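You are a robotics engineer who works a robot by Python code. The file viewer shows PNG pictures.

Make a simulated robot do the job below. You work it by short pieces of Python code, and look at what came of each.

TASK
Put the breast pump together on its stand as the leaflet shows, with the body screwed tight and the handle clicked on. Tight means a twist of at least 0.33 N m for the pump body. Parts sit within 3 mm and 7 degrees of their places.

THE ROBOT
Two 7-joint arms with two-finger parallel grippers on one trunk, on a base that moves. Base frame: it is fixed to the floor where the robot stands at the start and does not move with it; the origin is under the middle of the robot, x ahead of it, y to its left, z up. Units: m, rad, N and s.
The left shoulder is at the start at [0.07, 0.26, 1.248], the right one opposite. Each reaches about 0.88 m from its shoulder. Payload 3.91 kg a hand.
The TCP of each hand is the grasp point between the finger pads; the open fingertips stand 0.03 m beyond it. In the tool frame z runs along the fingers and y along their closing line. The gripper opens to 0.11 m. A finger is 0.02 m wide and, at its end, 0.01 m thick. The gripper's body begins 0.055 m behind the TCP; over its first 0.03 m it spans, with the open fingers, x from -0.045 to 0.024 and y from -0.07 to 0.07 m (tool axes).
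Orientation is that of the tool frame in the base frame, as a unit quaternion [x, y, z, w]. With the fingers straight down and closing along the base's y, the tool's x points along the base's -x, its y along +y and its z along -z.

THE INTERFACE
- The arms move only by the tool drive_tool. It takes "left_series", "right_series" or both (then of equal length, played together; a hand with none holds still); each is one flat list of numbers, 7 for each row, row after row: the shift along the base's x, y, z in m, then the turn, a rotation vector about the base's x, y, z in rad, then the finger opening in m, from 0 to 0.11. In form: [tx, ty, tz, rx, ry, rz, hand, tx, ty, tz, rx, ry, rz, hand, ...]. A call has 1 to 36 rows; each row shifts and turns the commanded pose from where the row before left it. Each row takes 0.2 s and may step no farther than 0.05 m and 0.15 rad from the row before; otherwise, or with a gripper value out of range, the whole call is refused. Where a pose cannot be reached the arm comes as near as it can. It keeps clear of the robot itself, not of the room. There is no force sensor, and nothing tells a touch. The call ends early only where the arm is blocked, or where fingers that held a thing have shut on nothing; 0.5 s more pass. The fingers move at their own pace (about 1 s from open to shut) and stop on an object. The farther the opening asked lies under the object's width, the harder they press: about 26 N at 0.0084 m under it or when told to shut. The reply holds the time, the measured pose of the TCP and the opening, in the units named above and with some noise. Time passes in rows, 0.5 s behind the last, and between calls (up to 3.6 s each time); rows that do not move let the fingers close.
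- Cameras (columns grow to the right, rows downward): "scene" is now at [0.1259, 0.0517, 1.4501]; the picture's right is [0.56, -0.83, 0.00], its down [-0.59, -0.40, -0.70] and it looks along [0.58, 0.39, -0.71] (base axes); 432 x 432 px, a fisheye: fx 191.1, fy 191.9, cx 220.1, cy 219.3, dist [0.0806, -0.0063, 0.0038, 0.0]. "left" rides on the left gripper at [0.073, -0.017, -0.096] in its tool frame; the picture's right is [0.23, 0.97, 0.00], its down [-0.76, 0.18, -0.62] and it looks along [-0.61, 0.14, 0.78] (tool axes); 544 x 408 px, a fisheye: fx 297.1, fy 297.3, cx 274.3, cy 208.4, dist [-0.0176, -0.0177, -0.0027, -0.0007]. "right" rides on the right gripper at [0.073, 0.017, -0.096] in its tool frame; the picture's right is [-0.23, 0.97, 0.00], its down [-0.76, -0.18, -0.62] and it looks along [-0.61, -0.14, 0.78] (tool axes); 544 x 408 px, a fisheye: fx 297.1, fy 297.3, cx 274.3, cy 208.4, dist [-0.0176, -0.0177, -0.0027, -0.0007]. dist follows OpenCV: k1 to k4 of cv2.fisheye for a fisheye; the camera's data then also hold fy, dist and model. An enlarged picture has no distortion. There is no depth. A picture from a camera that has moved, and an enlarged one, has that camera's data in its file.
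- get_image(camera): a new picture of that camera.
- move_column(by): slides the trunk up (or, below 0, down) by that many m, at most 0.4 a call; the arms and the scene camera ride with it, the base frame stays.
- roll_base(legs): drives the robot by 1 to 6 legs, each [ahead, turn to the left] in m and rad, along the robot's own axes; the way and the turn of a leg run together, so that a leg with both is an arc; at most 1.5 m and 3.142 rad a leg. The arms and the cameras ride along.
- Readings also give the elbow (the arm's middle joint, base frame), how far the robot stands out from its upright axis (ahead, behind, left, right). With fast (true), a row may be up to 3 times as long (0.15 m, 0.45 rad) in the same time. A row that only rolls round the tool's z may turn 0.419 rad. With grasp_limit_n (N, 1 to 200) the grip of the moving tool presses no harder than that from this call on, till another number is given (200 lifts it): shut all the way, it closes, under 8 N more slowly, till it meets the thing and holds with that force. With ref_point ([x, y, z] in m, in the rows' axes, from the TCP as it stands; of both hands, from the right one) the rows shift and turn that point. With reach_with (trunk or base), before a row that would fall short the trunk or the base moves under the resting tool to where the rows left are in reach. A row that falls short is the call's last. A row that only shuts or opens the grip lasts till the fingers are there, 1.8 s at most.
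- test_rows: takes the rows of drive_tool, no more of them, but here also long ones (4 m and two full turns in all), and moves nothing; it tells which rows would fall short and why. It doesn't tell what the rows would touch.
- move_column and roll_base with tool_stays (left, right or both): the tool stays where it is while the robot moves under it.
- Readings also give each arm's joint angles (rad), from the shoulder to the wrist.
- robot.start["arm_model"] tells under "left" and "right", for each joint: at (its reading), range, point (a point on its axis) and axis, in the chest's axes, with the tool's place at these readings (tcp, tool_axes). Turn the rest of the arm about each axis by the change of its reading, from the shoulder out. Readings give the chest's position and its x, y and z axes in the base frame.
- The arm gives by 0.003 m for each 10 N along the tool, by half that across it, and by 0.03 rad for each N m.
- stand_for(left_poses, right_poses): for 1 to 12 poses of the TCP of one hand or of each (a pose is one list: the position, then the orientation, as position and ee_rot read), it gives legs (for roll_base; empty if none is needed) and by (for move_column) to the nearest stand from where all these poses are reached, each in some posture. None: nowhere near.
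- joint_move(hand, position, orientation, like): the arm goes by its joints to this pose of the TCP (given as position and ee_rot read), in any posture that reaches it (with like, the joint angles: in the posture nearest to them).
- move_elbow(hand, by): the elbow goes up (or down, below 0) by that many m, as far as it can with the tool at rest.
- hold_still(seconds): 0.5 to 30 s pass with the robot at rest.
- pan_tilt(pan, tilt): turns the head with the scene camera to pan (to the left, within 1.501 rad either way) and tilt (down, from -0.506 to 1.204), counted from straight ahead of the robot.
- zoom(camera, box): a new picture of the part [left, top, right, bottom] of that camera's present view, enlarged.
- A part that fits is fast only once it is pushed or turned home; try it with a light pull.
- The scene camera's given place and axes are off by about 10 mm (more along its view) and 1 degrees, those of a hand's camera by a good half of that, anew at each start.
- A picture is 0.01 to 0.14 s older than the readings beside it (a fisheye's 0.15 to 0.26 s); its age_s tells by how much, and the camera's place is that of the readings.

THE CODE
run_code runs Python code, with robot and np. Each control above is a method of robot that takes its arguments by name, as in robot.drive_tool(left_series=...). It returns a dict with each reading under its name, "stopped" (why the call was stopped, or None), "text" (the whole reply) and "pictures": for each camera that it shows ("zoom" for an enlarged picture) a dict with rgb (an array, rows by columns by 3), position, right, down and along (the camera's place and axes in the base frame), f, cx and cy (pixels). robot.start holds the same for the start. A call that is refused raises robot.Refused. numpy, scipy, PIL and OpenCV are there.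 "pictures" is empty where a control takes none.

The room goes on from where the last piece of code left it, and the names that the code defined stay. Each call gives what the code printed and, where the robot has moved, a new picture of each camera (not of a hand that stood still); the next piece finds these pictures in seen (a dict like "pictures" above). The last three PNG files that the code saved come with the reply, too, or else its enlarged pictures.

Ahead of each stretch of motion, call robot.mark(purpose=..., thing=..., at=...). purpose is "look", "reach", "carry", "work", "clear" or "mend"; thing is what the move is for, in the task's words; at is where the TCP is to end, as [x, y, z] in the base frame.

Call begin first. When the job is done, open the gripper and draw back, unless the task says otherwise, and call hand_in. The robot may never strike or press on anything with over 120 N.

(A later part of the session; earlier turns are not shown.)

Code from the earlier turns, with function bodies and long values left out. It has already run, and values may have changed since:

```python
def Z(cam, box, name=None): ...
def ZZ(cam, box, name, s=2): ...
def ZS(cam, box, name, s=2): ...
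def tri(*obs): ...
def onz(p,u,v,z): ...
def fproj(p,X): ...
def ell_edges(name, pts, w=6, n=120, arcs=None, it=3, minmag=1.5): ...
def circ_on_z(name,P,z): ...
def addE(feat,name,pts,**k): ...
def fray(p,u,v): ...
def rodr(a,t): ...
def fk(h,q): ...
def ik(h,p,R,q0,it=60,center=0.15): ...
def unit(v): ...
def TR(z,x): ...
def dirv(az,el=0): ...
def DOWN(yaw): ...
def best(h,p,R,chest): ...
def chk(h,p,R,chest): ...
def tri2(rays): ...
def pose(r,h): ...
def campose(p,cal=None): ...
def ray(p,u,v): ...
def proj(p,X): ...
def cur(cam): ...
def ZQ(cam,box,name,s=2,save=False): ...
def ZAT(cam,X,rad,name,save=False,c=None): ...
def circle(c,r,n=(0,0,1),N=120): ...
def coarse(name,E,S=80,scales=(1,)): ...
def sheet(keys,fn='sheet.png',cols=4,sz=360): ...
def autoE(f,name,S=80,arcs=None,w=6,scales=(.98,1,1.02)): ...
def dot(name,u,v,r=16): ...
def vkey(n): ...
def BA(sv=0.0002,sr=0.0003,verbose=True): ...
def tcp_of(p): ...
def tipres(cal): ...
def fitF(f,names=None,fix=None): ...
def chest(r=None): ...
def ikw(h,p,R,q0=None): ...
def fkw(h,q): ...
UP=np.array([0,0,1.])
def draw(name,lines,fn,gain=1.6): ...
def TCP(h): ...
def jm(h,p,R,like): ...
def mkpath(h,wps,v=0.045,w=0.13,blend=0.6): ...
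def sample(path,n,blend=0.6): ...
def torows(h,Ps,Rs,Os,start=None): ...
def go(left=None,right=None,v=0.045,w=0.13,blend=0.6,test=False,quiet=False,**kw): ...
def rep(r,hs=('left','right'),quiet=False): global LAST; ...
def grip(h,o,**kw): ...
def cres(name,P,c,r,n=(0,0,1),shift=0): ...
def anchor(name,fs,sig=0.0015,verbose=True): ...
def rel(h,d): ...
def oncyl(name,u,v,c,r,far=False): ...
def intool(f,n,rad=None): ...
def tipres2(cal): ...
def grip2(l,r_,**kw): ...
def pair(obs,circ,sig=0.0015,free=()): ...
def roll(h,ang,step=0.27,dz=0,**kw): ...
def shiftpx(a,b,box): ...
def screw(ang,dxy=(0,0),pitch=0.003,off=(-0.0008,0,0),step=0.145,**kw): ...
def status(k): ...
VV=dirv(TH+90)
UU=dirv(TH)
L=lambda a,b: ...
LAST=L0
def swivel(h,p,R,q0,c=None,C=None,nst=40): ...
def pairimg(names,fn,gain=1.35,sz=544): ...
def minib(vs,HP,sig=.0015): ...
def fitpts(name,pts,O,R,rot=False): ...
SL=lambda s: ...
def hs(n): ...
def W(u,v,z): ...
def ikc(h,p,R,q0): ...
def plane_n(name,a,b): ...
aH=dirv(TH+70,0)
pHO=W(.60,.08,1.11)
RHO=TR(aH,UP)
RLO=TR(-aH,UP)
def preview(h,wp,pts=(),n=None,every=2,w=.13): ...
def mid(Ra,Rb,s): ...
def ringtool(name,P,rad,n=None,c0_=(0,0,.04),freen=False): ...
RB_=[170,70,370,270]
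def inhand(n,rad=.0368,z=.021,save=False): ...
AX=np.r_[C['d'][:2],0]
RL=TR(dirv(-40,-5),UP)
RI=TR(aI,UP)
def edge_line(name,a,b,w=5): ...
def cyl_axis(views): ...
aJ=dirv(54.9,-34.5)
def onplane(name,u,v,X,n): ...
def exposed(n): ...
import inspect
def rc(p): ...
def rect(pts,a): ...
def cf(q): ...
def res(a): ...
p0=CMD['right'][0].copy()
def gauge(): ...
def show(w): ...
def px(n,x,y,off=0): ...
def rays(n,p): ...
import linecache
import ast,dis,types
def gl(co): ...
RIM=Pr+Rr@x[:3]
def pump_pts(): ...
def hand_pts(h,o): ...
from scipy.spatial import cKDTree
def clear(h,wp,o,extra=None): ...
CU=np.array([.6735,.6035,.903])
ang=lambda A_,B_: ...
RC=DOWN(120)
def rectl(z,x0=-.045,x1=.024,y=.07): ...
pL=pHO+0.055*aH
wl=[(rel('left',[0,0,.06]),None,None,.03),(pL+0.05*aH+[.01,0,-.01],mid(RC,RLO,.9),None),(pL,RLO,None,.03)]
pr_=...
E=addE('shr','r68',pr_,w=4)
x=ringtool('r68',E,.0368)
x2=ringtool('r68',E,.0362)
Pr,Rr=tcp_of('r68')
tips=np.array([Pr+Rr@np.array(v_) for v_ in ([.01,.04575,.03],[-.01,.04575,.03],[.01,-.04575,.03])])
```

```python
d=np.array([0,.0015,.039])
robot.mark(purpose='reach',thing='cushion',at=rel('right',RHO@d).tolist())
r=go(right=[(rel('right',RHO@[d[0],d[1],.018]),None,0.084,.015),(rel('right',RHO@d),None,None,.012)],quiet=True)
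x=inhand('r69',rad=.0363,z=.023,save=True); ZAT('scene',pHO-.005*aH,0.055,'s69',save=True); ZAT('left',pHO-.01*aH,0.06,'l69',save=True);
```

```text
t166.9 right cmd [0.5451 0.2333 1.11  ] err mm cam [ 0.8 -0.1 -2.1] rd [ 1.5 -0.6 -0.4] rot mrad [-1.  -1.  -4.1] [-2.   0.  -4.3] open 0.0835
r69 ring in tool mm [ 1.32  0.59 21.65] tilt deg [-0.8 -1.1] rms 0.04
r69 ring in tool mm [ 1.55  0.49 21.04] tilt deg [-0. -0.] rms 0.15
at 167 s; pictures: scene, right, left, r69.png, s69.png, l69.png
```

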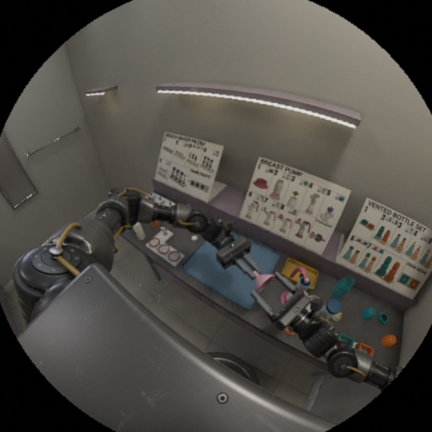

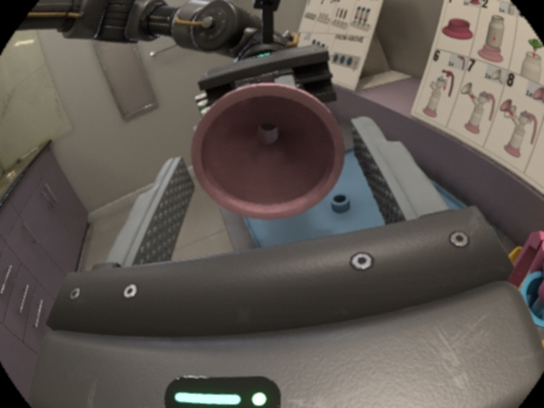

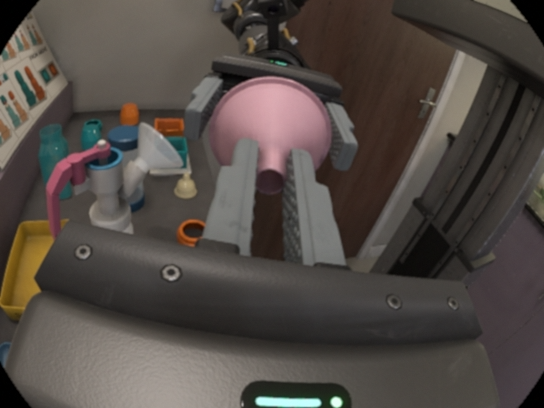

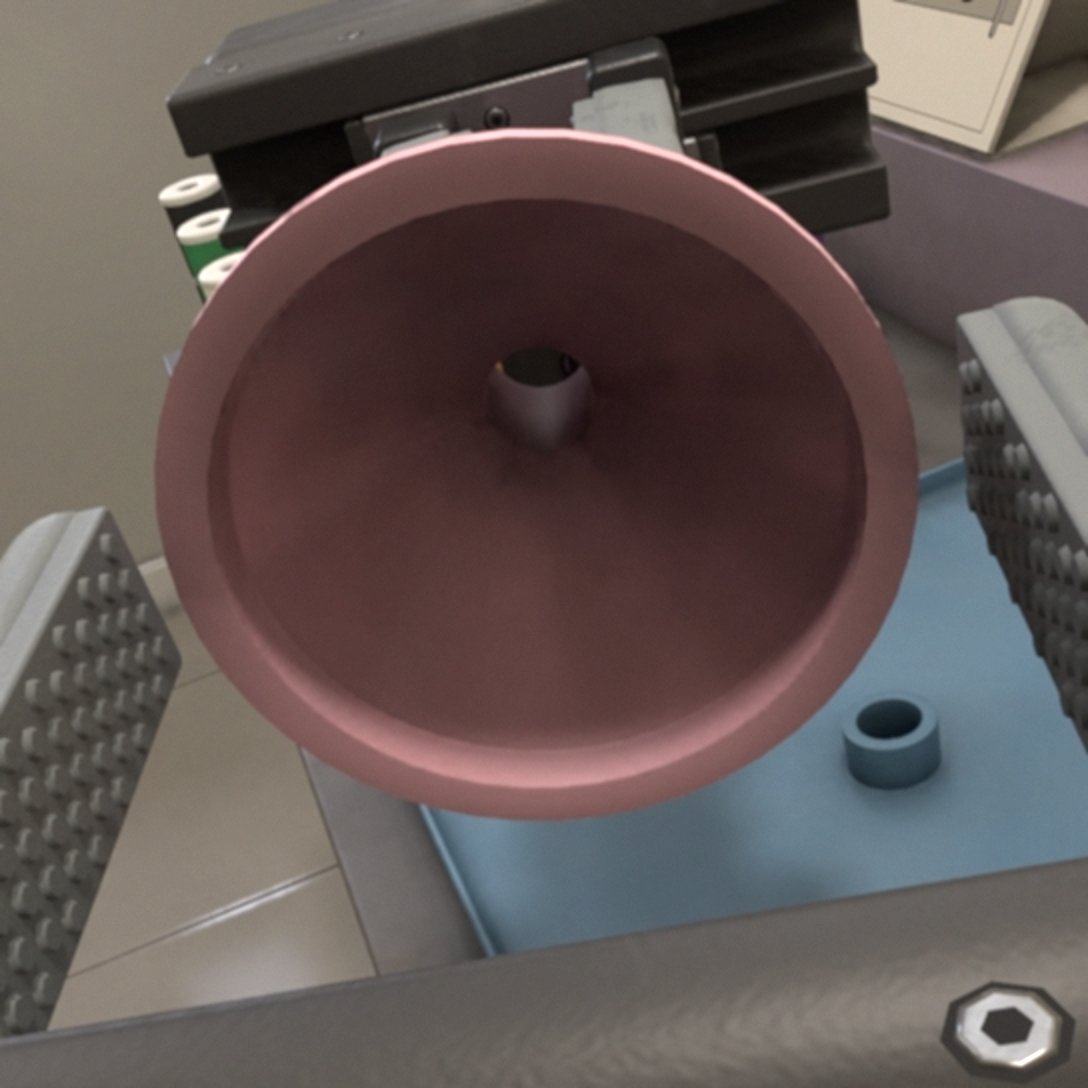

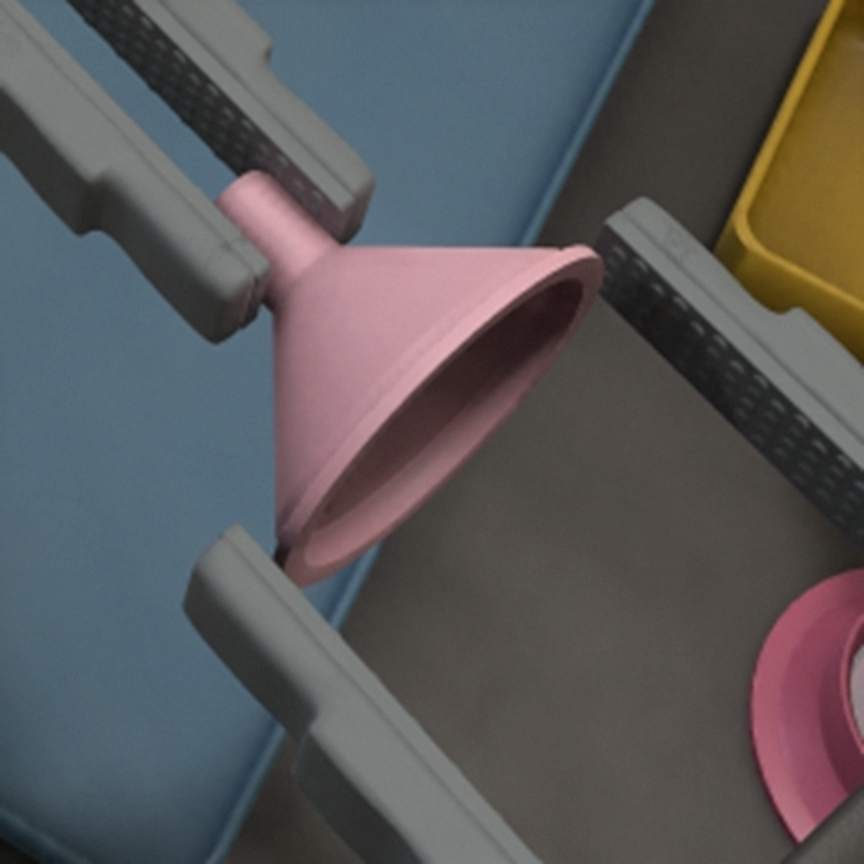

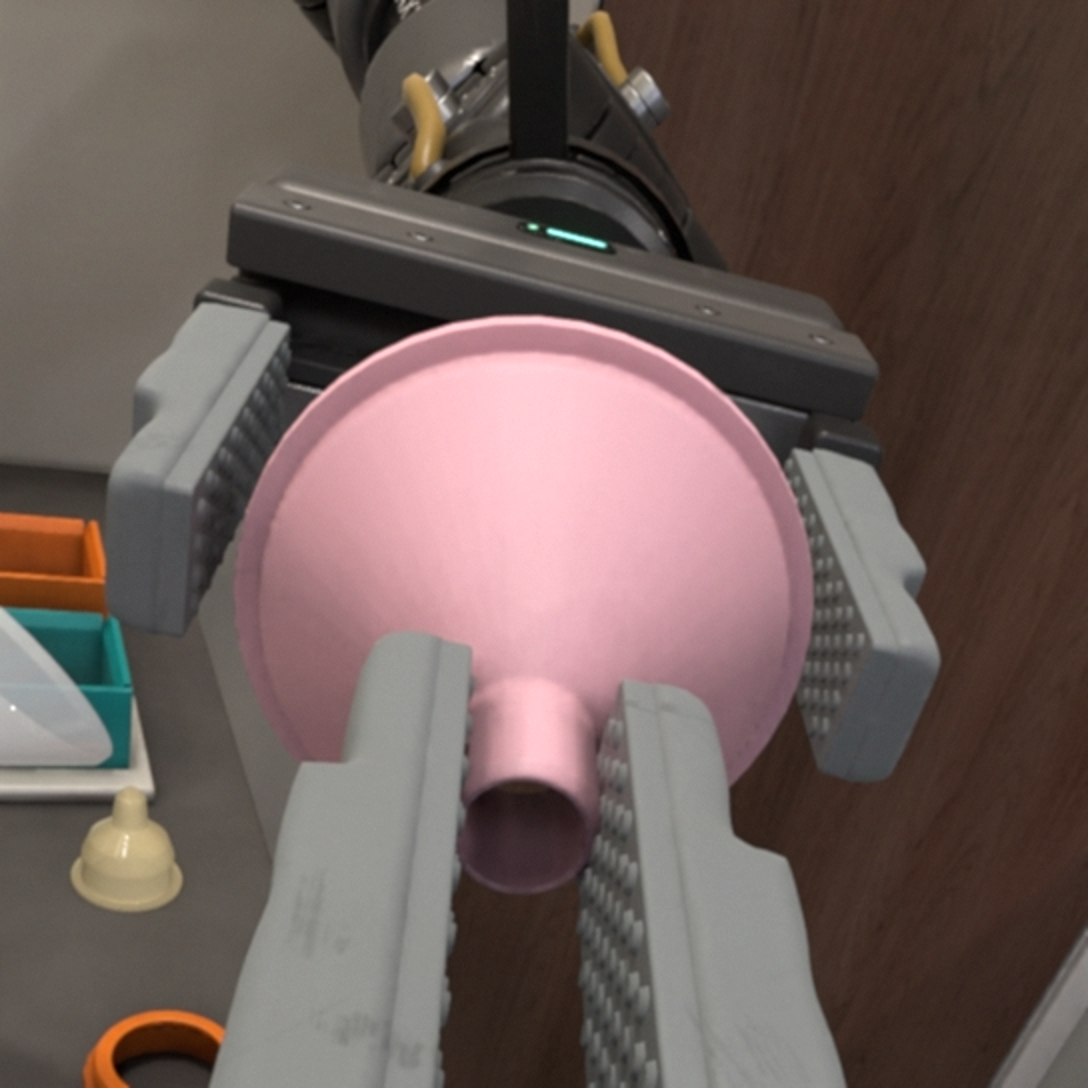

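```python
r=go(right=[(rel('right',RHO@[.0008,.0007,-.001]),None,0.0,.002)],blend=.3,quiet=True)
inhand('r70',rad=.0363,z=.022)
assert .068<r['right_opening']<.075
r=grip('left',0.036)
x=inhand('r71',rad=.0363,z=.022,save=True); ZAT('scene',pHO-.005*aH,0.055,'s71',save=True)
print(r['right_opening'])
```

```text
t168.1 right cmd [0.5458 0.2323 1.1108] err mm cam [ 0.3 -1.1 -2.3] rd [-0.4 -0.5 -0.1] rot mrad [-6.2  2.2 -4.8] [-5.   1.1 -5.3] open 0.0726
r70 ring in tool mm [ 0.74  0.34 21.96] tilt deg [ 0.1 -0.9] rms 0.03
r70 ring in tool mm [ 0.78  0.21 21.93] tilt deg [-0. -0.] rms 0.10
t168.9 left cmd [0.5462 0.3193 1.11  ] err mm cam [ 1.4 -0.3  0.2] rd [2.3 0.6 1.7] rot mrad [-3.7 -5.3  2.6] [-2.1 -4.   3.7] open 0.0355
r71 ring in tool mm [ 1.23  0.45 21.92] tilt deg [-0.9 -1. ] rms 0.03
r71 ring in tool mm [ 1.53  0.36 21.14] tilt deg [-0. -0.] rms 0.15
0.0726
at 169 s; pictures: scene, right, left, r71.png, s71.png
```

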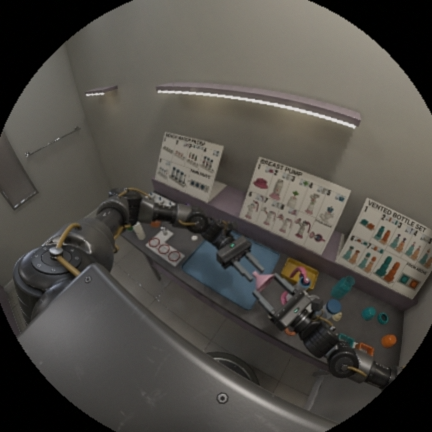

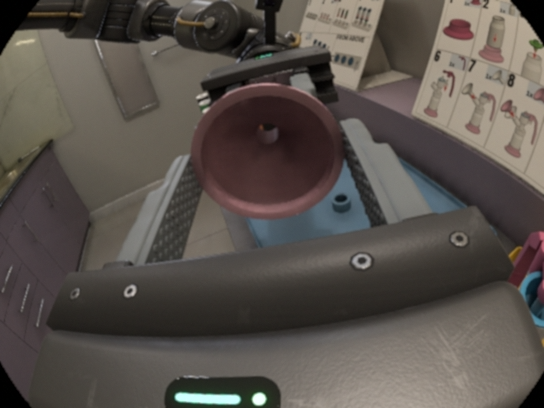

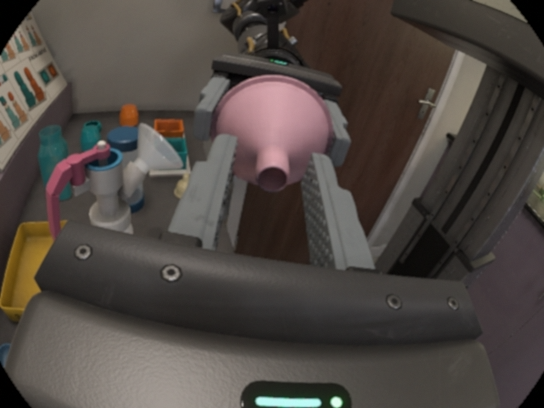

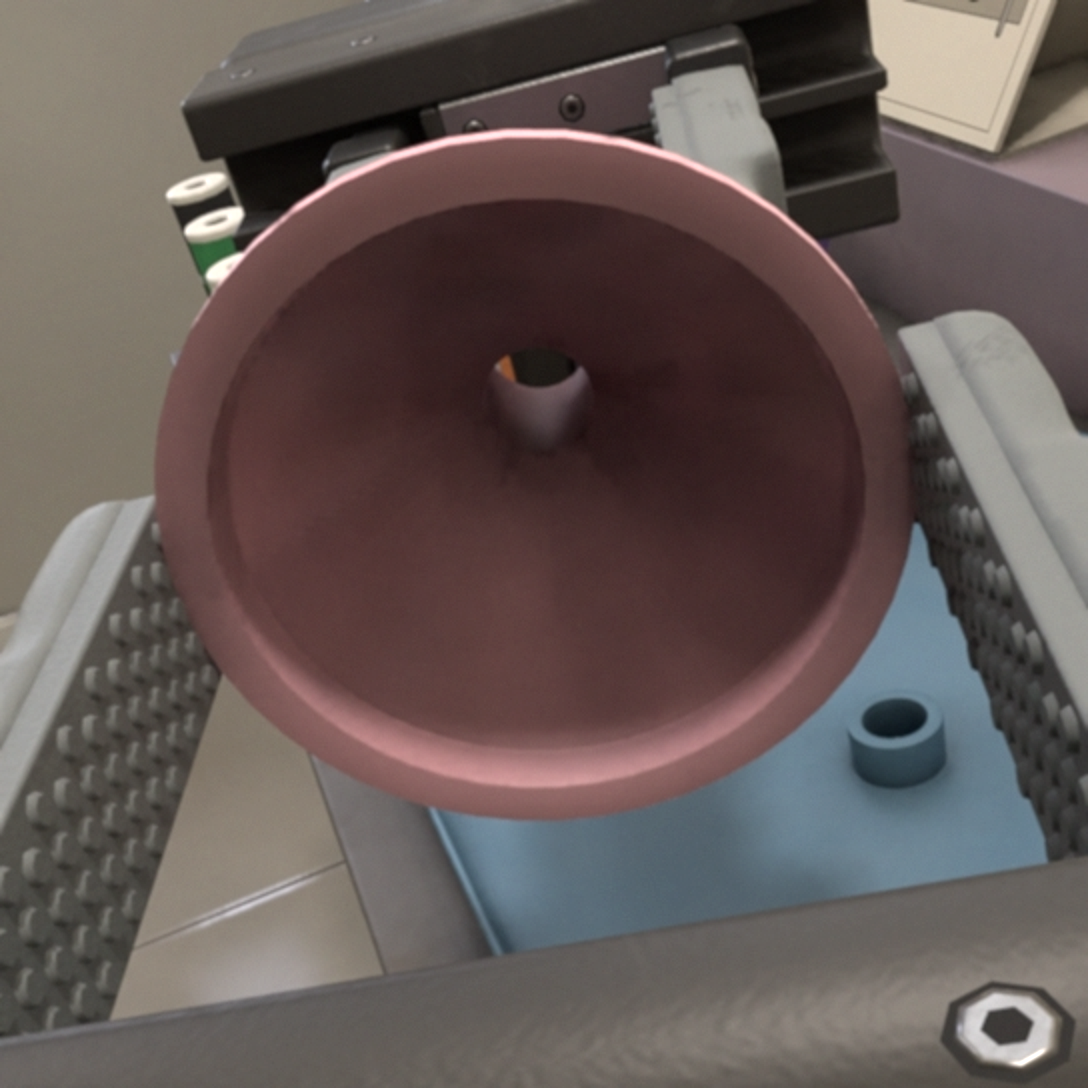

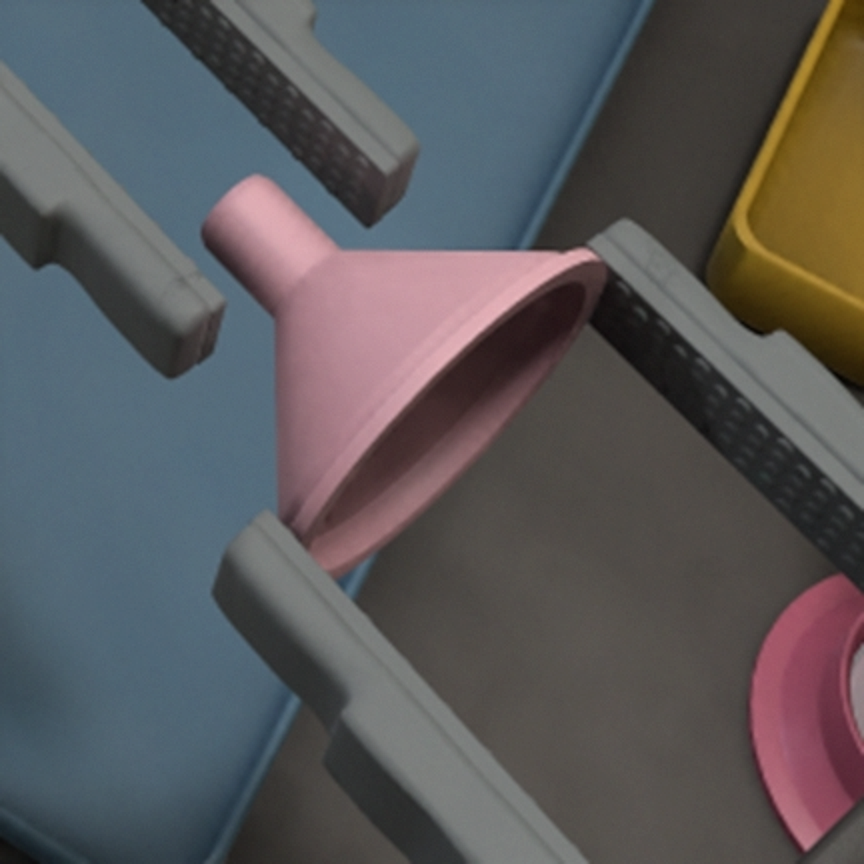

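```python
cush=np.vstack([circle([0,0,z],rr,N=24) for z,rr in ((.023,.0366),(.027,.033),(.035,.025),(.044,.016),(.053,.0077),(.063,.0077),(.0725,.0077))])
pLh=np.array([0.6888,0.1883,0.948])
pq=p0-0.034*aJ
wl=[(rel('left',0.035*aH),None,0.072,.02),(pLh-0.075*RL[:,2]+[0,0,.005],RL,None),(pLh,None,None,.016)]
wr=[(rel('right',-0.02*aH),None,None,.012),(p0-0.060*aJ+RI@[.004,-.008,0],mid(RHO,RI,.96),None,.03),(p0-0.043*aJ,RI,None,.007),(pq,None,None,.005)]
preview('left',wl); preview('right',wr,[[0,0,.0725]]); clear('left',wl,.072); clear('right',wr,.0726,cush); go(left=wl,right=wr,test=True)
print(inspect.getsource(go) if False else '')
SL=sample(mkpath('left',wl,w=.13),30); SR=sample(mkpath('right',wr,w=.13),30)
HL=hand_pts('left',.072);HR=np.vstack([hand_pts('right',.0726),cush])
print([int(cKDTree(a_+HL@A_.T).query(b_+HR@B_.T)[0].min()*1000) for a_,A_,b_,B_ in zip(SL[0],SL[1],SR[0],SR[1])])
```

```text
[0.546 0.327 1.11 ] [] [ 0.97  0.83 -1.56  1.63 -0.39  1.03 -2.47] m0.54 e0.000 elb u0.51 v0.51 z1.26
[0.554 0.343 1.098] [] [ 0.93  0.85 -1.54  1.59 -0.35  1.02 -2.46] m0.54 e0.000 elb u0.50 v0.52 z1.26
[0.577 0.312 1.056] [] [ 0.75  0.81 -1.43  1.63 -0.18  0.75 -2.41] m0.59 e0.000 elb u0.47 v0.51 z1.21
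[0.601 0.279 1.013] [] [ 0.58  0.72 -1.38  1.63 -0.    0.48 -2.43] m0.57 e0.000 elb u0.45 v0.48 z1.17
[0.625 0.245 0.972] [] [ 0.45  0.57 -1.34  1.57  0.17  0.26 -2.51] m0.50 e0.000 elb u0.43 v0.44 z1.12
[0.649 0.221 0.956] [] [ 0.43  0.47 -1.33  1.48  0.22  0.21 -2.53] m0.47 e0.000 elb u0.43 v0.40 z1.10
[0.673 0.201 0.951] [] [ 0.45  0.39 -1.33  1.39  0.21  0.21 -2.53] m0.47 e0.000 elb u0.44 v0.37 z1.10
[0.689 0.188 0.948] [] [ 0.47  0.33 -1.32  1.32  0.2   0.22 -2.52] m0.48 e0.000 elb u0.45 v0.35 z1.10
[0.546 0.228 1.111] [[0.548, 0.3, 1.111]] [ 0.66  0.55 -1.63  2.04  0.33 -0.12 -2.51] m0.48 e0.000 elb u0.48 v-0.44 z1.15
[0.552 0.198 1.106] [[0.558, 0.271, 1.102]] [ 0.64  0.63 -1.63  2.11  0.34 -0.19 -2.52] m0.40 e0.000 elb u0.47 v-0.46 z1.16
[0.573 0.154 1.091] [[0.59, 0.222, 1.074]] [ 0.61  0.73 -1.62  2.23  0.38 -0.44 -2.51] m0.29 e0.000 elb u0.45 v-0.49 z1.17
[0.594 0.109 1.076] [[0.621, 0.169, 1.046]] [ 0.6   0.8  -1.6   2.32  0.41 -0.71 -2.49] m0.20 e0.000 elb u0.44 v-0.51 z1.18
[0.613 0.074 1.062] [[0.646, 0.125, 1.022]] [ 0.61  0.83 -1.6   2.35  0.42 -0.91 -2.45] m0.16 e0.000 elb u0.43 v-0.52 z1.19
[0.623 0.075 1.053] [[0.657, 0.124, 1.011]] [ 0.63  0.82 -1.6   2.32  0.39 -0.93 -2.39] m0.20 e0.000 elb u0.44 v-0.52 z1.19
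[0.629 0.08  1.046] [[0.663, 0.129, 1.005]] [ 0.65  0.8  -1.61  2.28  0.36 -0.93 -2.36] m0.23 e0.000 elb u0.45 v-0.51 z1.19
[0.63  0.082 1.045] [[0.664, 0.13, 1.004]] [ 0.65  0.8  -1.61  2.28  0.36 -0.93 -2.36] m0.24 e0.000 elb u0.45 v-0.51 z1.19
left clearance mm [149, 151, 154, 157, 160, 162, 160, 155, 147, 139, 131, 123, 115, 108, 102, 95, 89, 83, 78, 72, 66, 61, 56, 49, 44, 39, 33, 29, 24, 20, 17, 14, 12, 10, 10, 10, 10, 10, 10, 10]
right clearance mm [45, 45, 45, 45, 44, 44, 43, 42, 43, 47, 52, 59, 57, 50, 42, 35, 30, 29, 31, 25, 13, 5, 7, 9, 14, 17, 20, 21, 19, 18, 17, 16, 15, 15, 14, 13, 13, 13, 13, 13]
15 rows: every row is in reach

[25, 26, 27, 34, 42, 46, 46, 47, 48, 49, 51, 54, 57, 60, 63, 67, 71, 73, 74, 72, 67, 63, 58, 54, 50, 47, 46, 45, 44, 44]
at 169 s; pictures: scene
```

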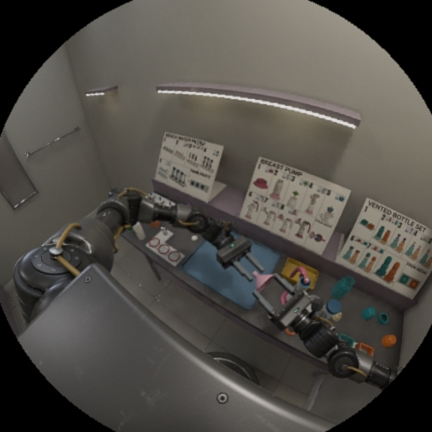

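```python
wr=[(rel('right',-0.02*aH),None,None,.012),(p0-0.071*aJ+RI@[.006,-.016,0],mid(RHO,RI,.86),None,.03),(p0-0.058*aJ,RI,None,.014),(pq,None,None,.009)]
preview('right',wr,[[0,0,.0725]],every=1); clear('right',wr,.0726,cush)
SR=sample(mkpath('right',wr,w=.13),30)
print([int(cKDTree(a_+HL@A_.T).query(b_+HR@B_.T)[0].min()*1000) for a_,A_,b_,B_ in zip(SL[0],SL[1],SR[0],SR[1])])
print(LAST['stands out'], np.array(LAST['right_elbow'])@VV, np.r_[LAST['robot x, y, heading'][:2],0]@VV)
```

```text
[0.546 0.228 1.111] [[0.548, 0.3, 1.111]] [ 0.66  0.55 -1.63  2.04  0.33 -0.12 -2.51] m0.48 e0.000 elb u0.48 v-0.44 z1.15
[0.546 0.216 1.11 ] [[0.549, 0.288, 1.11]] [ 0.66  0.58 -1.63  2.06  0.33 -0.12 -2.51] m0.45 e0.000 elb u0.48 v-0.45 z1.15
[0.552 0.197 1.106] [[0.558, 0.269, 1.102]] [ 0.64  0.63 -1.63  2.11  0.34 -0.19 -2.52] m0.40 e0.000 elb u0.47 v-0.46 z1.16
[0.561 0.172 1.1  ] [[0.573, 0.242, 1.089]] [ 0.62  0.69 -1.63  2.18  0.36 -0.31 -2.52] m0.33 e0.000 elb u0.46 v-0.48 z1.17
[0.571 0.146 1.093] [[0.588, 0.214, 1.075]] [ 0.61  0.75 -1.62  2.25  0.38 -0.44 -2.52] m0.27 e0.000 elb u0.44 v-0.50 z1.17
[0.581 0.121 1.085] [[0.604, 0.185, 1.062]] [ 0.59  0.79 -1.61  2.3   0.41 -0.56 -2.51] m0.21 e0.000 elb u0.43 v-0.51 z1.18
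[0.591 0.095 1.078] [[0.618, 0.155, 1.048]] [ 0.58  0.83 -1.61  2.34  0.43 -0.69 -2.51] m0.17 e0.000 elb u0.43 v-0.52 z1.19
[0.601 0.075 1.071] [[0.632, 0.13, 1.035]] [ 0.58  0.86 -1.6   2.37  0.44 -0.8  -2.49] m0.14 e0.000 elb u0.42 v-0.53 z1.19
[0.612 0.067 1.064] [[0.645, 0.118, 1.024]] [ 0.6   0.85 -1.6   2.36  0.43 -0.9  -2.46] m0.15 e0.000 elb u0.43 v-0.53 z1.19
[0.62  0.069 1.057] [[0.654, 0.117, 1.016]] [ 0.62  0.84 -1.6   2.34  0.4  -0.94 -2.41] m0.17 e0.000 elb u0.44 v-0.52 z1.19
[0.624 0.074 1.052] [[0.659, 0.122, 1.01]] [ 0.64  0.82 -1.61  2.31  0.39 -0.94 -2.39] m0.20 e0.000 elb u0.44 v-0.52 z1.19
[0.628 0.079 1.047] [[0.662, 0.128, 1.006]] [ 0.65  0.81 -1.61  2.29  0.37 -0.93 -2.37] m0.22 e0.000 elb u0.45 v-0.52 z1.19
[0.63  0.082 1.045] [[0.664, 0.13, 1.004]] [ 0.65  0.8  -1.61  2.28  0.36 -0.93 -2.36] m0.24 e0.000 elb u0.45 v-0.51 z1.19
right clearance mm [45, 45, 45, 45, 45, 44, 44, 43, 43, 46, 51, 57, 64, 57, 50, 43, 38, 36, 37, 37, 27, 19, 16, 18, 19, 19, 21, 23, 25, 25, 23, 21, 19, 17, 15, 14, 13, 13, 13, 13]
[24, 26, 27, 33, 40, 42, 42, 42, 43, 46, 48, 52, 55, 59, 63, 68, 73, 77, 79, 78, 74, 69, 64, 59, 54, 50, 48, 46, 44, 44]
[0.543, 0.284, 0.585, 0.495] -0.43275885406642967 0.0023814884664156957
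at 169 s; pictures: none, as the robot has not moved
```

```python
Xw=W(.45,-.615,1.0)
ZAT('left',Xw,0.42,'l72',save=True)
c_=cur('scene');print(proj(c_,Xw),proj(c_,W(.45,-.615,1.19)))
ZAT('left',W(.55,-.615,.88),0.15,'l72b',save=True)
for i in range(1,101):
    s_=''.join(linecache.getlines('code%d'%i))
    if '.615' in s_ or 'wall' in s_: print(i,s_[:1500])
```

```text
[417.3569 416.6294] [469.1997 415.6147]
at 169 s; pictures: l72.png, l72b.png
```

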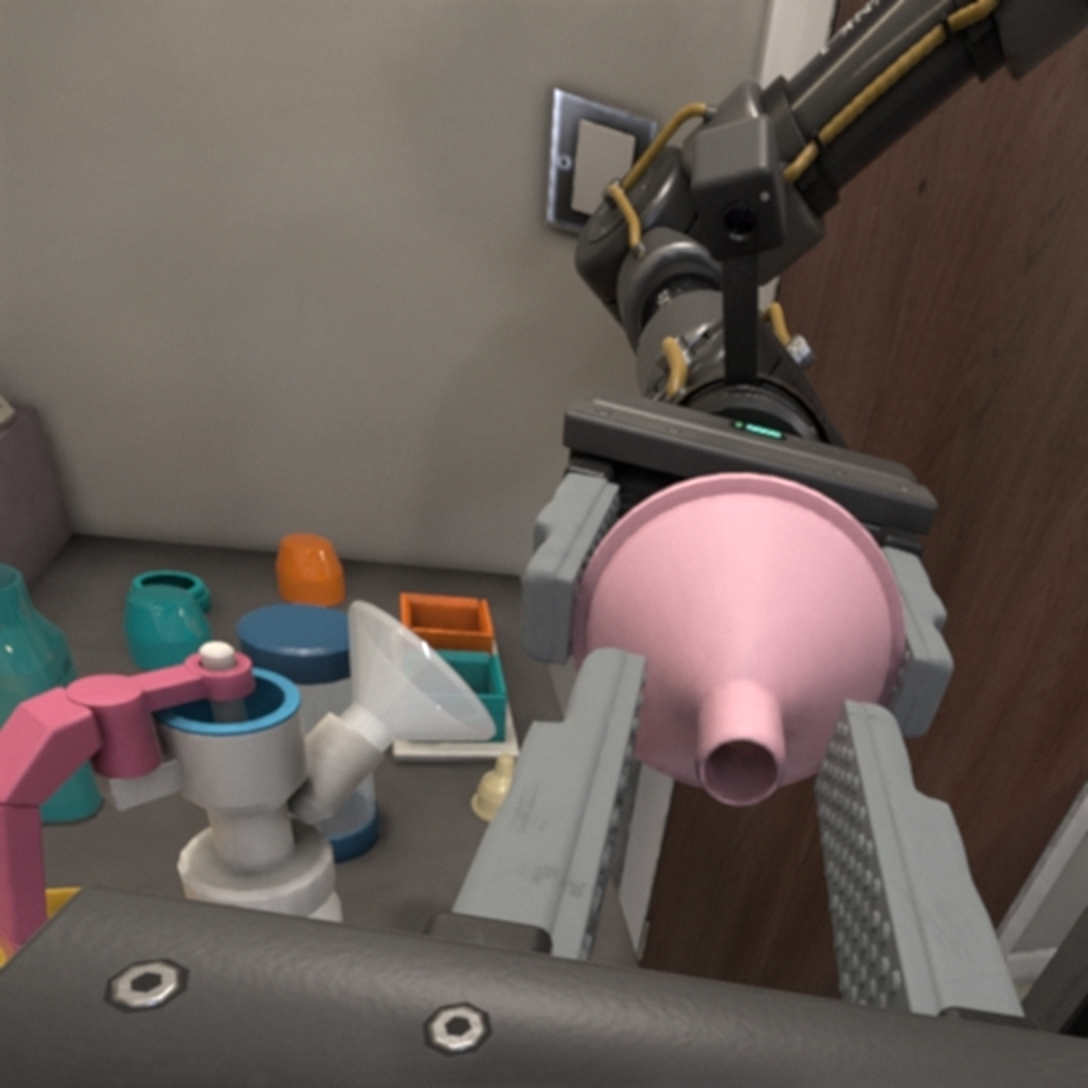

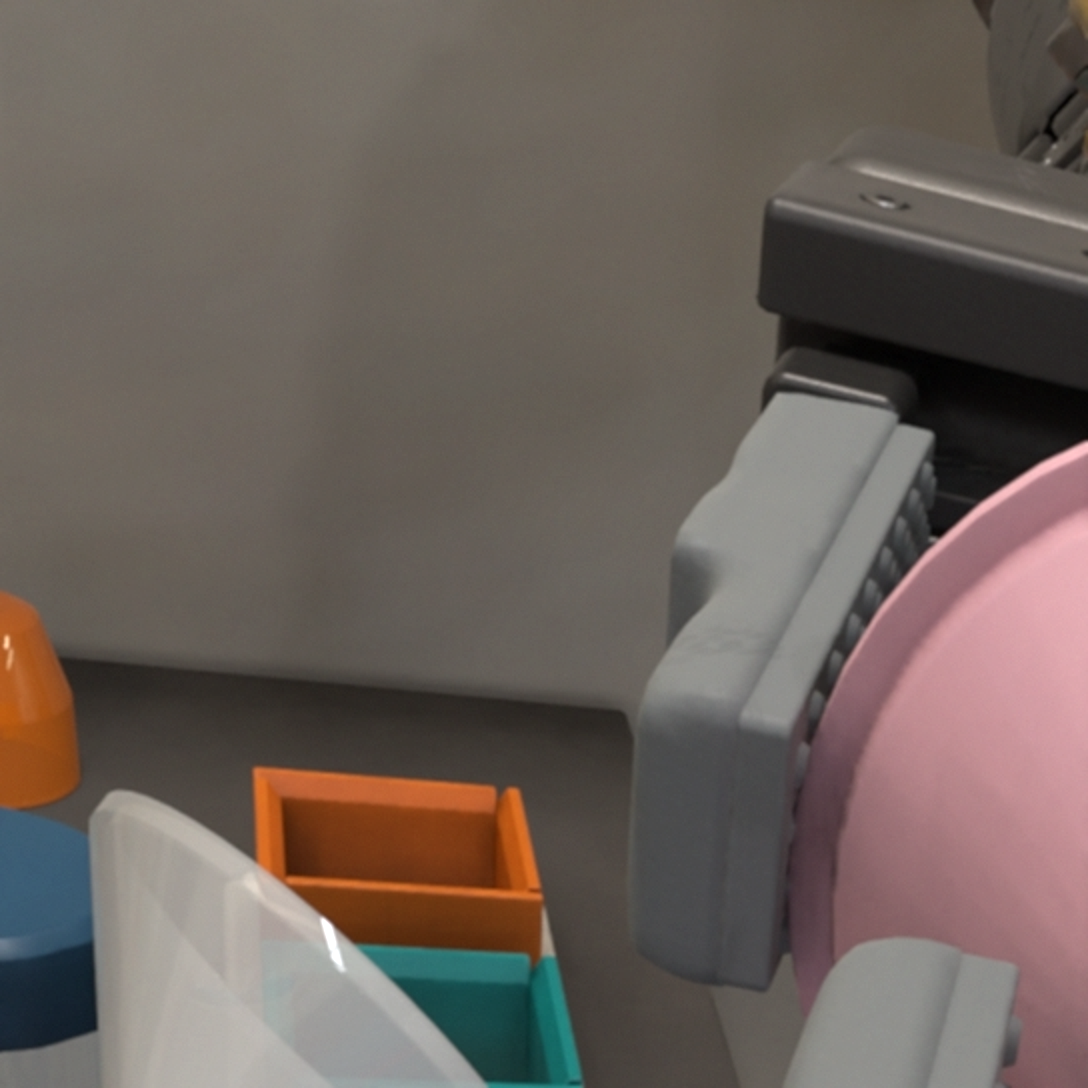

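```python
uvz=lambda X:np.round([X@UU,X@VV,X[2]],3)
for n_,p_ in (('l72',(75,535)),('l72b',(100,661)),('l72b',(622,711))): print('table/wall',uvz(onz(n_,*p_,.85)))
print('floor',uvz(onz('l72',640,962,0.0)),uvz(onz('l72',1020,985,0.0)))
def onv(n_,p_,v_):
    o_,d_=ray(n_,*p_);return o_+d_*(v_-o_@VV)/(d_@VV)
for p_ in ((556,90),(546,225),(656,122),(770,5),(835,5)): print('switch/frame',uvz(onv('l72',p_,-.61)))
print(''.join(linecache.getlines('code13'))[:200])
for i in range(1,101):
    s_=''.join(linecache.getlines('code%d'%i))
    for nd in ast.parse(s_).body:
        if isinstance(nd,ast.FunctionDef) and nd.name in('go','ik','fkw','fk','mkpath'): print(i,ast.get_source_segment(s_,nd))
```

```text
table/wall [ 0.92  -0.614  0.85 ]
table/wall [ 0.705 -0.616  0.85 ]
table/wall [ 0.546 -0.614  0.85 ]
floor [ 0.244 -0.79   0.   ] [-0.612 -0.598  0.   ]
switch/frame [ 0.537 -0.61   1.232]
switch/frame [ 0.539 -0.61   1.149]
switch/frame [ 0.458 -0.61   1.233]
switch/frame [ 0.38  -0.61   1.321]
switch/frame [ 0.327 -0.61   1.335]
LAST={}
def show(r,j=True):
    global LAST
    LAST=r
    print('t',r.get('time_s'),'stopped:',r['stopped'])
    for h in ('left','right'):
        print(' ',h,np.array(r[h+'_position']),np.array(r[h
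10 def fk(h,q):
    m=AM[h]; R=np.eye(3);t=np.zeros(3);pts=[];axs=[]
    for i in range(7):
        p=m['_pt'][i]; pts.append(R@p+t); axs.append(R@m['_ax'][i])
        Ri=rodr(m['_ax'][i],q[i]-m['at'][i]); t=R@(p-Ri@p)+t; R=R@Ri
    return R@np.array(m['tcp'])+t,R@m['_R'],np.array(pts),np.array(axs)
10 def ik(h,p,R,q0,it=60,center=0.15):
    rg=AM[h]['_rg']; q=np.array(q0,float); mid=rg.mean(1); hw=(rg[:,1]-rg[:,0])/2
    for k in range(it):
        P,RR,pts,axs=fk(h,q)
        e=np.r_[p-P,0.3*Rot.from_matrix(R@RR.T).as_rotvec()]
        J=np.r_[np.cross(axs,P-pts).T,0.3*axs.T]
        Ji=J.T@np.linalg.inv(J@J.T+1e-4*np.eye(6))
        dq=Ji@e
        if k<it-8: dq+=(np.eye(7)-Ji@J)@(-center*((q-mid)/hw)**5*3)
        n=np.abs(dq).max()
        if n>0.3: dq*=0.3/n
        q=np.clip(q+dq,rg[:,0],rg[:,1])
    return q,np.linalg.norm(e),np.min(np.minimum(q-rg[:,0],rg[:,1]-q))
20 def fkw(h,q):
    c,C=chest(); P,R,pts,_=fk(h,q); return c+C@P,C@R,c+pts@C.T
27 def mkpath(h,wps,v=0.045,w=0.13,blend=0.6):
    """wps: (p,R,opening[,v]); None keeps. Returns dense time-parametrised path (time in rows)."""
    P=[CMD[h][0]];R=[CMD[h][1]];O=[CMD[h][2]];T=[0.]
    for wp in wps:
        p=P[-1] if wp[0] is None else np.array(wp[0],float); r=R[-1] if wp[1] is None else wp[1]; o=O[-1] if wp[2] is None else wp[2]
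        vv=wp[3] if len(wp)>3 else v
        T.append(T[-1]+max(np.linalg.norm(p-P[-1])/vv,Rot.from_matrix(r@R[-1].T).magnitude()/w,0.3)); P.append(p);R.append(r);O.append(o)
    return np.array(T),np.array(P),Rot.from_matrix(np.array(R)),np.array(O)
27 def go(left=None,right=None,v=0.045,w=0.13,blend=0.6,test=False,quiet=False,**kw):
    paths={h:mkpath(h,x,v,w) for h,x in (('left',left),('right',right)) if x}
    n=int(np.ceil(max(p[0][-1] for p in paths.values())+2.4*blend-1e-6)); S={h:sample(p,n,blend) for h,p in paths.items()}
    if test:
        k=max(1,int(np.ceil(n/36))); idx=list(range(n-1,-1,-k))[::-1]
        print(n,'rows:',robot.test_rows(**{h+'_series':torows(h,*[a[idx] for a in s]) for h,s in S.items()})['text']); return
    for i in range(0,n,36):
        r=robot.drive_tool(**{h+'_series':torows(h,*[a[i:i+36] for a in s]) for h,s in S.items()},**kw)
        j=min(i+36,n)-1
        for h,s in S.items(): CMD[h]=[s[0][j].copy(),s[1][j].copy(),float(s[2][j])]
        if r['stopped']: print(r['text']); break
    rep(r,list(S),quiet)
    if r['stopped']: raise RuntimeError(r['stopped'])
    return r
at 169 s; pictures: none, as the robot has not moved
```

```python
def swivel(h,q,dz):
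    c_,C_=chest(); P_,R_,pts=fkw(h,q); z0=pts[3][2]; q=np.array(q,float)
    for k_ in range(300):
        Pq,Rq,pq_,ax_=fk(h,q); J=np.r_[np.cross(ax_,Pq-pq_).T,ax_.T]; nv=np.linalg.svd(J)[2][-1]
        g=(fkw(h,q+1e-4*nv)[2][3][2]-fkw(h,q)[2][3][2])/1e-4
        if abs(g)<2e-3 or fkw(h,q)[2][3][2]<=z0+dz: break
        q=ik(h,C_.T@(P_-c_),C_.T@R_,q-np.sign(g)*.01*nv,it=3,center=0)[0]
    return q
def elbpath(h,wp,q):
    c_,C_=chest(); S=sample(mkpath(h,wp,w=.13),25); out=[]
    for p_,R_ in zip(S[0],S[1]):
        q,e,m=ik(h,C_.T@(p_-c_),C_.T@R_,q,it=10,center=0); out.append(np.r_[uvz(fkw(h,q)[2][3]),m,q])
    out=np.array(out); print('  worst',out[out[:,1].argmin()].round(3),'min margin',out[:,3].min().round(2),'end',out[-1].round(2))
for dz in (0,-.01,-.02,-.03,-.04):
    q_=swivel('right',LAST['right_joint angles'],dz); print(dz,q_.round(2),uvz(fkw('right',q_)[2][3])); elbpath('right',wr,q_)
```

```text
0 [ 0.66  0.55 -1.63  2.03  0.32 -0.12 -2.5 ] [ 0.483 -0.434  1.151]
  worst [ 0.424 -0.53   1.193  0.142  0.587  0.86  -1.601  2.371  0.438 -0.837
 -2.484] min margin 0.14 end [ 0.45 -0.51  1.19  0.24  0.65  0.8  -1.61  2.28  0.36 -0.93 -2.36]
-0.01 [ 0.6   0.55 -1.53  2.03  0.25 -0.12 -2.52] [ 0.468 -0.434  1.14 ]
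  worst [ 0.41  -0.53   1.185  0.143  0.515  0.86  -1.494  2.37   0.362 -0.838
 -2.476] min margin 0.14 end [ 0.43 -0.51  1.18  0.24  0.58  0.8  -1.51  2.28  0.29 -0.93 -2.36]
-0.02 [ 0.54  0.54 -1.44  2.04  0.17 -0.12 -2.54] [ 0.454 -0.433  1.13 ]
  worst [ 0.397 -0.529  1.176  0.143  0.448  0.855 -1.394  2.37   0.29  -0.839
 -2.469] min margin 0.14 end [ 0.42 -0.51  1.17  0.24  0.51  0.79 -1.41  2.28  0.23 -0.93 -2.37]
-0.03 [ 0.49  0.54 -1.35  2.04  0.1  -0.12 -2.56] [ 0.44  -0.43   1.121]
  worst [ 0.384 -0.526  1.168  0.143  0.381  0.845 -1.293  2.37   0.217 -0.84
 -2.461] min margin 0.14 end [ 0.41 -0.51  1.16  0.23  0.45  0.78 -1.31  2.28  0.16 -0.93 -2.37]
-0.04 [ 0.43  0.52 -1.26  2.04  0.02 -0.11 -2.58] [ 0.425 -0.426  1.111]
  worst [ 0.371 -0.523  1.159  0.144  0.311  0.829 -1.185  2.37   0.136 -0.841
 -2.453] min margin 0.14 end [ 0.39 -0.5   1.15  0.23  0.38  0.77 -1.2   2.28  0.08 -0.93 -2.38]
at 169 s; pictures: none, as the robot has not moved
```

```python
Tp=cKDTree(pump_pts()); HRs=np.vstack([hand_pts('right',.0726)[::2],cush])
c_,C_=chest(); q00=np.array(LAST['right_joint angles'])
def mkwr(x):
    return [(rel('right',-0.02*aH),None,None,.012),(p0+x[0]*aJ+RI@[x[1],x[2],0],TR(dirv(54.7+x[3],-35+x[4]),UP),None,.03),
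            (p0+x[5]*aJ+RI@[x[6],x[7],0],TR(dirv(54.7+x[8],-35+x[9]),UP),None,.014),(pq,RI,None,.008)]
def evalw(x):
    S=sample(mkpath('right',mkwr(x),w=.13),60); q=q00;v_=[];m_=[]
    cl=min(Tp.query(p_+HRs@R_.T)[0].min() for p_,R_ in zip(S[0][18:],S[1][18:]))
    for p_,R_ in zip(S[0][2::4],S[1][2::4]):
        q,e,m=ik('right',C_.T@(p_-c_),C_.T@R_,q,it=3,center=0); v_.append((c_+C_@fk('right',q)[2][3])@VV);m_.append(m)
    return cl,min(v_),min(m_)
import time
rng=np.random.default_rng(0); xb=np.array([-.063,.015,-.025,0,0,-.052,.004,-.008,-3,0]); sc=np.array([.004,.006,.006,3,3,.004,.003,.003,2,2])
def cost(x):
    cl,v_,m=evalw(x); return max(0,.0125-cl)*5-v_+max(0,.14-m)*.3+1e-5*np.abs(x[[3,4,8,9]]).sum()
cb=cost(xb);t0=time.time()
while time.time()-t0<25:
    x=xb+sc*rng.normal(size=10)*rng.choice([.3,1]);cx_=cost(x)
    if cx_<cb: xb,cb=x,cx_
print(xb.round(4),evalw(xb))
wr=mkwr(xb);preview('right',wr,[[0,0,.0725]],every=1); clear('right',wr,.0726,cush)
```

```text
[ -0.064    0.0052  -0.0138  -2.4274  22.3934  -0.0431   0.005   -0.0099
  -7.9005 -14.09  ] (np.float64(0.012807489070941746), np.float64(-0.5022065299379661), np.float64(0.1417816062549857))
[0.546 0.228 1.111] [[0.548, 0.3, 1.111]] [ 0.66  0.55 -1.63  2.04  0.33 -0.12 -2.51] m0.48 e0.000 elb u0.48 v-0.44 z1.15
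[0.546 0.216 1.11 ] [[0.549, 0.289, 1.11]] [ 0.65  0.58 -1.63  2.06  0.34 -0.12 -2.52] m0.45 e0.000 elb u0.48 v-0.45 z1.15
[0.552 0.197 1.106] [[0.559, 0.27, 1.104]] [ 0.62  0.63 -1.63  2.1   0.38 -0.15 -2.55] m0.42 e0.000 elb u0.46 v-0.46 z1.15
[0.562 0.173 1.098] [[0.577, 0.244, 1.094]] [ 0.56  0.67 -1.61  2.14  0.45 -0.22 -2.6 ] m0.37 e0.000 elb u0.44 v-0.47 z1.15
[0.573 0.147 1.09 ] [[0.596, 0.215, 1.083]] [ 0.49  0.71 -1.6   2.18  0.54 -0.28 -2.66] m0.33 e0.000 elb u0.42 v-0.49 z1.15
[0.585 0.121 1.082] [[0.615, 0.186, 1.072]] [ 0.42  0.74 -1.58  2.21  0.64 -0.34 -2.73] m0.27 e0.000 elb u0.40 v-0.50 z1.14
[0.596 0.096 1.074] [[0.633, 0.157, 1.061]] [ 0.36  0.76 -1.55  2.24  0.74 -0.39 -2.8 ] m0.21 e0.000 elb u0.38 v-0.50 z1.14
[0.604 0.078 1.067] [[0.646, 0.134, 1.05]] [ 0.32  0.76 -1.53  2.27  0.81 -0.48 -2.85] m0.15 e0.000 elb u0.37 v-0.50 z1.14
[0.609 0.075 1.064] [[0.651, 0.128, 1.039]] [ 0.34  0.75 -1.51  2.31  0.81 -0.64 -2.86] m0.14 e0.000 elb u0.37 v-0.50 z1.14
[0.611 0.077 1.062] [[0.653, 0.126, 1.028]] [ 0.38  0.73 -1.5   2.34  0.79 -0.84 -2.84] m0.16 e0.000 elb u0.39 v-0.49 z1.14
[0.614 0.079 1.059] [[0.653, 0.124, 1.018]] [ 0.46  0.71 -1.51  2.36  0.72 -1.05 -2.76] m0.15 e0.000 elb u0.41 v-0.49 z1.15
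[0.617 0.081 1.057] [[0.653, 0.122, 1.009]] [ 0.74  0.73 -1.71  2.36  0.47 -1.22 -2.33] m0.15 e0.000 elb u0.48 v-0.49 z1.19
[0.62  0.083 1.054] [[0.653, 0.12, 1.002]] [ 1.33  0.57 -2.23  2.35 -0.02 -1.24 -1.36] m0.17 e0.000 elb u0.59 v-0.45 z1.32
[0.624 0.083 1.05 ] [[0.658, 0.124, 1.001]] [ 1.05  0.71 -2.    2.32  0.27 -1.16 -1.92] m0.19 e0.000 elb u0.53 v-0.49 z1.26
[0.628 0.082 1.047] [[0.662, 0.128, 1.003]] [ 0.88  0.76 -1.91  2.3   0.51 -1.01 -2.27] m0.22 e0.000 elb u0.49 v-0.50 z1.22
[0.63  0.082 1.045] [[0.664, 0.13, 1.004]] [ 0.85  0.78 -1.9   2.28  0.55 -0.93 -2.34] m0.24 e0.000 elb u0.49 v-0.51 z1.22
right clearance mm [45, 45, 45, 45, 44, 43, 41, 43, 48, 56, 59, 52, 43, 38, 36, 36, 29, 19, 14, 14, 14, 14, 13, 12, 13, 15, 18, 18, 18, 18, 17, 15, 14, 13, 13, 14, 15, 14, 14, 13]
at 169 s; pictures: none, as the robot has not moved
```

```python
def fix(x):
    x=x.copy(); x[3]=np.clip(x[3],0,8); x[4]=np.clip(x[4],0,14); x[8]=np.clip(x[8],0,x[3]); x[9]=np.clip(x[9],0,x[4]); x[6]=np.clip(x[6],-.008,.008); x[7]=np.clip(x[7],-.008,0); return x
xb=np.array([-.063,.002,-.02,0,12,-.05,0,-.004,0,6.]);cb=cost(xb);t0=time.time()
while time.time()-t0<20:
    x=fix(xb+sc*rng.normal(size=10)*rng.choice([.3,1]));cx_=cost(x)
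    if cx_<cb: xb,cb=x,cx_
print(xb.round(4),evalw(xb))
wr=mkwr(xb);preview('right',wr,[[0,0,.0725]],every=1); clear('right',wr,.0726,cush)
```

```text
[-0.0745  0.0044 -0.0193  0.      9.5052 -0.0396 -0.0033 -0.0076  0.
  0.    ] (np.float64(0.012548871873158292), np.float64(-0.5133985032139826), np.float64(0.14350805177190784))
[0.546 0.228 1.111] [[0.548, 0.3, 1.111]] [ 0.66  0.55 -1.63  2.04  0.33 -0.12 -2.51] m0.48 e0.000 elb u0.48 v-0.44 z1.15
[0.546 0.216 1.11 ] [[0.549, 0.289, 1.11]] [ 0.65  0.58 -1.63  2.06  0.33 -0.12 -2.52] m0.45 e0.000 elb u0.48 v-0.45 z1.15
[0.551 0.198 1.107] [[0.557, 0.27, 1.103]] [ 0.63  0.63 -1.63  2.11  0.36 -0.18 -2.53] m0.40 e0.000 elb u0.47 v-0.46 z1.16
[0.559 0.173 1.1  ] [[0.572, 0.244, 1.092]] [ 0.59  0.68 -1.62  2.18  0.4  -0.29 -2.56] m0.34 e0.000 elb u0.45 v-0.48 z1.16
[0.568 0.148 1.094] [[0.588, 0.217, 1.079]] [ 0.55  0.73 -1.61  2.24  0.46 -0.41 -2.6 ] m0.28 e0.000 elb u0.43 v-0.49 z1.16
[0.577 0.123 1.087] [[0.603, 0.188, 1.067]] [ 0.51  0.76 -1.59  2.29  0.52 -0.52 -2.65] m0.22 e0.000 elb u0.42 v-0.50 z1.16
[0.585 0.098 1.08 ] [[0.617, 0.159, 1.055]] [ 0.46  0.79 -1.57  2.34  0.6  -0.63 -2.71] m0.18 e0.000 elb u0.40 v-0.51 z1.16
[0.594 0.078 1.073] [[0.63, 0.133, 1.043]] [ 0.42  0.8  -1.55  2.37  0.67 -0.74 -2.76] m0.15 e0.000 elb u0.39 v-0.51 z1.16
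[0.603 0.072 1.064] [[0.64, 0.124, 1.03]] [ 0.44  0.8  -1.55  2.36  0.65 -0.82 -2.73] m0.15 e0.000 elb u0.40 v-0.51 z1.16
[0.611 0.076 1.055] [[0.647, 0.126, 1.017]] [ 0.52  0.8  -1.57  2.33  0.56 -0.89 -2.6 ] m0.18 e0.000 elb u0.42 v-0.51 z1.17
[0.62  0.08  1.048] [[0.654, 0.129, 1.007]] [ 0.6   0.8  -1.6   2.3   0.45 -0.93 -2.46] m0.21 e0.000 elb u0.44 v-0.51 z1.18
[0.627 0.081 1.045] [[0.661, 0.13, 1.004]] [ 0.64  0.8  -1.62  2.28  0.39 -0.93 -2.38] m0.23 e0.000 elb u0.45 v-0.51 z1.19
[0.63  0.082 1.045] [[0.664, 0.13, 1.004]] [ 0.66  0.8  -1.62  2.28  0.37 -0.93 -2.36] m0.24 e0.000 elb u0.45 v-0.51 z1.19
right clearance mm [45, 45, 45, 45, 45, 45, 44, 43, 43, 46, 50, 57, 65, 60, 54, 47, 42, 40, 41, 43, 33, 25, 20, 19, 20, 20, 19, 17, 16, 16, 17, 15, 13, 12, 12, 13, 14, 14, 13, 13]
at 169 s; pictures: none, as the robot has not moved
```

```python
xb=np.array([-.073,.004,-.018,0,9.5,-.043,-.0015,-.004,0,0]); print(evalw(xb)); wr=mkwr(xb)
SL=sample(mkpath('left',wl,w=.13),30); SR=sample(mkpath('right',wr,w=.13),30)
dd=[int(cKDTree(a_+HL@A_.T).query(b_+HR@B_.T)[0].min()*1000) for a_,A_,b_,B_ in zip(SL[0],SL[1],SR[0],SR[1])];print(dd)
assert min(dd)>=20 and evalw(xb)[0]>.011 and evalw(xb)[1]>-.52
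robot.mark(purpose='carry',thing='cushion',at=(p0-.008*aJ).tolist())
r=go(left=wl,right=wr); print(np.array(r['right_elbow'])@VV, r['stands out'])
ZAT('left',AX+[0,0,.965],0.06,'l73',save=True); ZAT('scene',RIM,0.065,'s73',save=True); ZQ('left',[370,5,540,175],'m73',save=True)
x=inhand('r73',rad=.0366,z=.022)
```

```text
(np.float64(0.013401266304750005), np.float64(-0.5153600112941332), np.float64(0.1485515463495397))
[24, 26, 27, 33, 39, 40, 39, 39, 40, 42, 46, 49, 53, 57, 62, 67, 73, 78, 80, 80, 75, 69, 63, 57, 52, 49, 46, 45, 44, 44]
t172.4 left cmd [0.6888 0.1883 0.948 ] err mm cam [ 1.6  3.3 -2.7] rd [ 1.2  2.4 -0.2] rot mrad [ 2.1  1.5 -3.1] [ 3.4  1.8 -2.3] open 0.0726
     q [0.48, 0.332, -1.325, 1.312, 0.194, 0.227, -2.52] elb [0.3185, 0.477, 1.0962] chest z 1.4191
t172.4 right cmd [0.6298 0.0816 1.0452] err mm cam [-0.6  1.  -0.9] rd [-0.1  0.8 -0.5] rot mrad [-0.4  1.6  0.9] [-0.   2.4  1.8] open 0.0726
     q [0.649, 0.805, -1.602, 2.276, 0.346, -0.925, -2.346] elb [0.5877, -0.346, 1.1926] chest z 1.4191
-0.5130345816361425 [0.566, 0.284, 0.433, 0.578]
r73 ring in tool mm [ 0.35  0.18 22.79] tilt deg [-0.1 -0.7] rms 0.03
r73 ring in tool mm [ 0.42  0.08 22.65] tilt deg [-0. -0.] rms 0.08
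at 172 s; pictures: scene, right, left, l73.png, s73.png, m73.png
```

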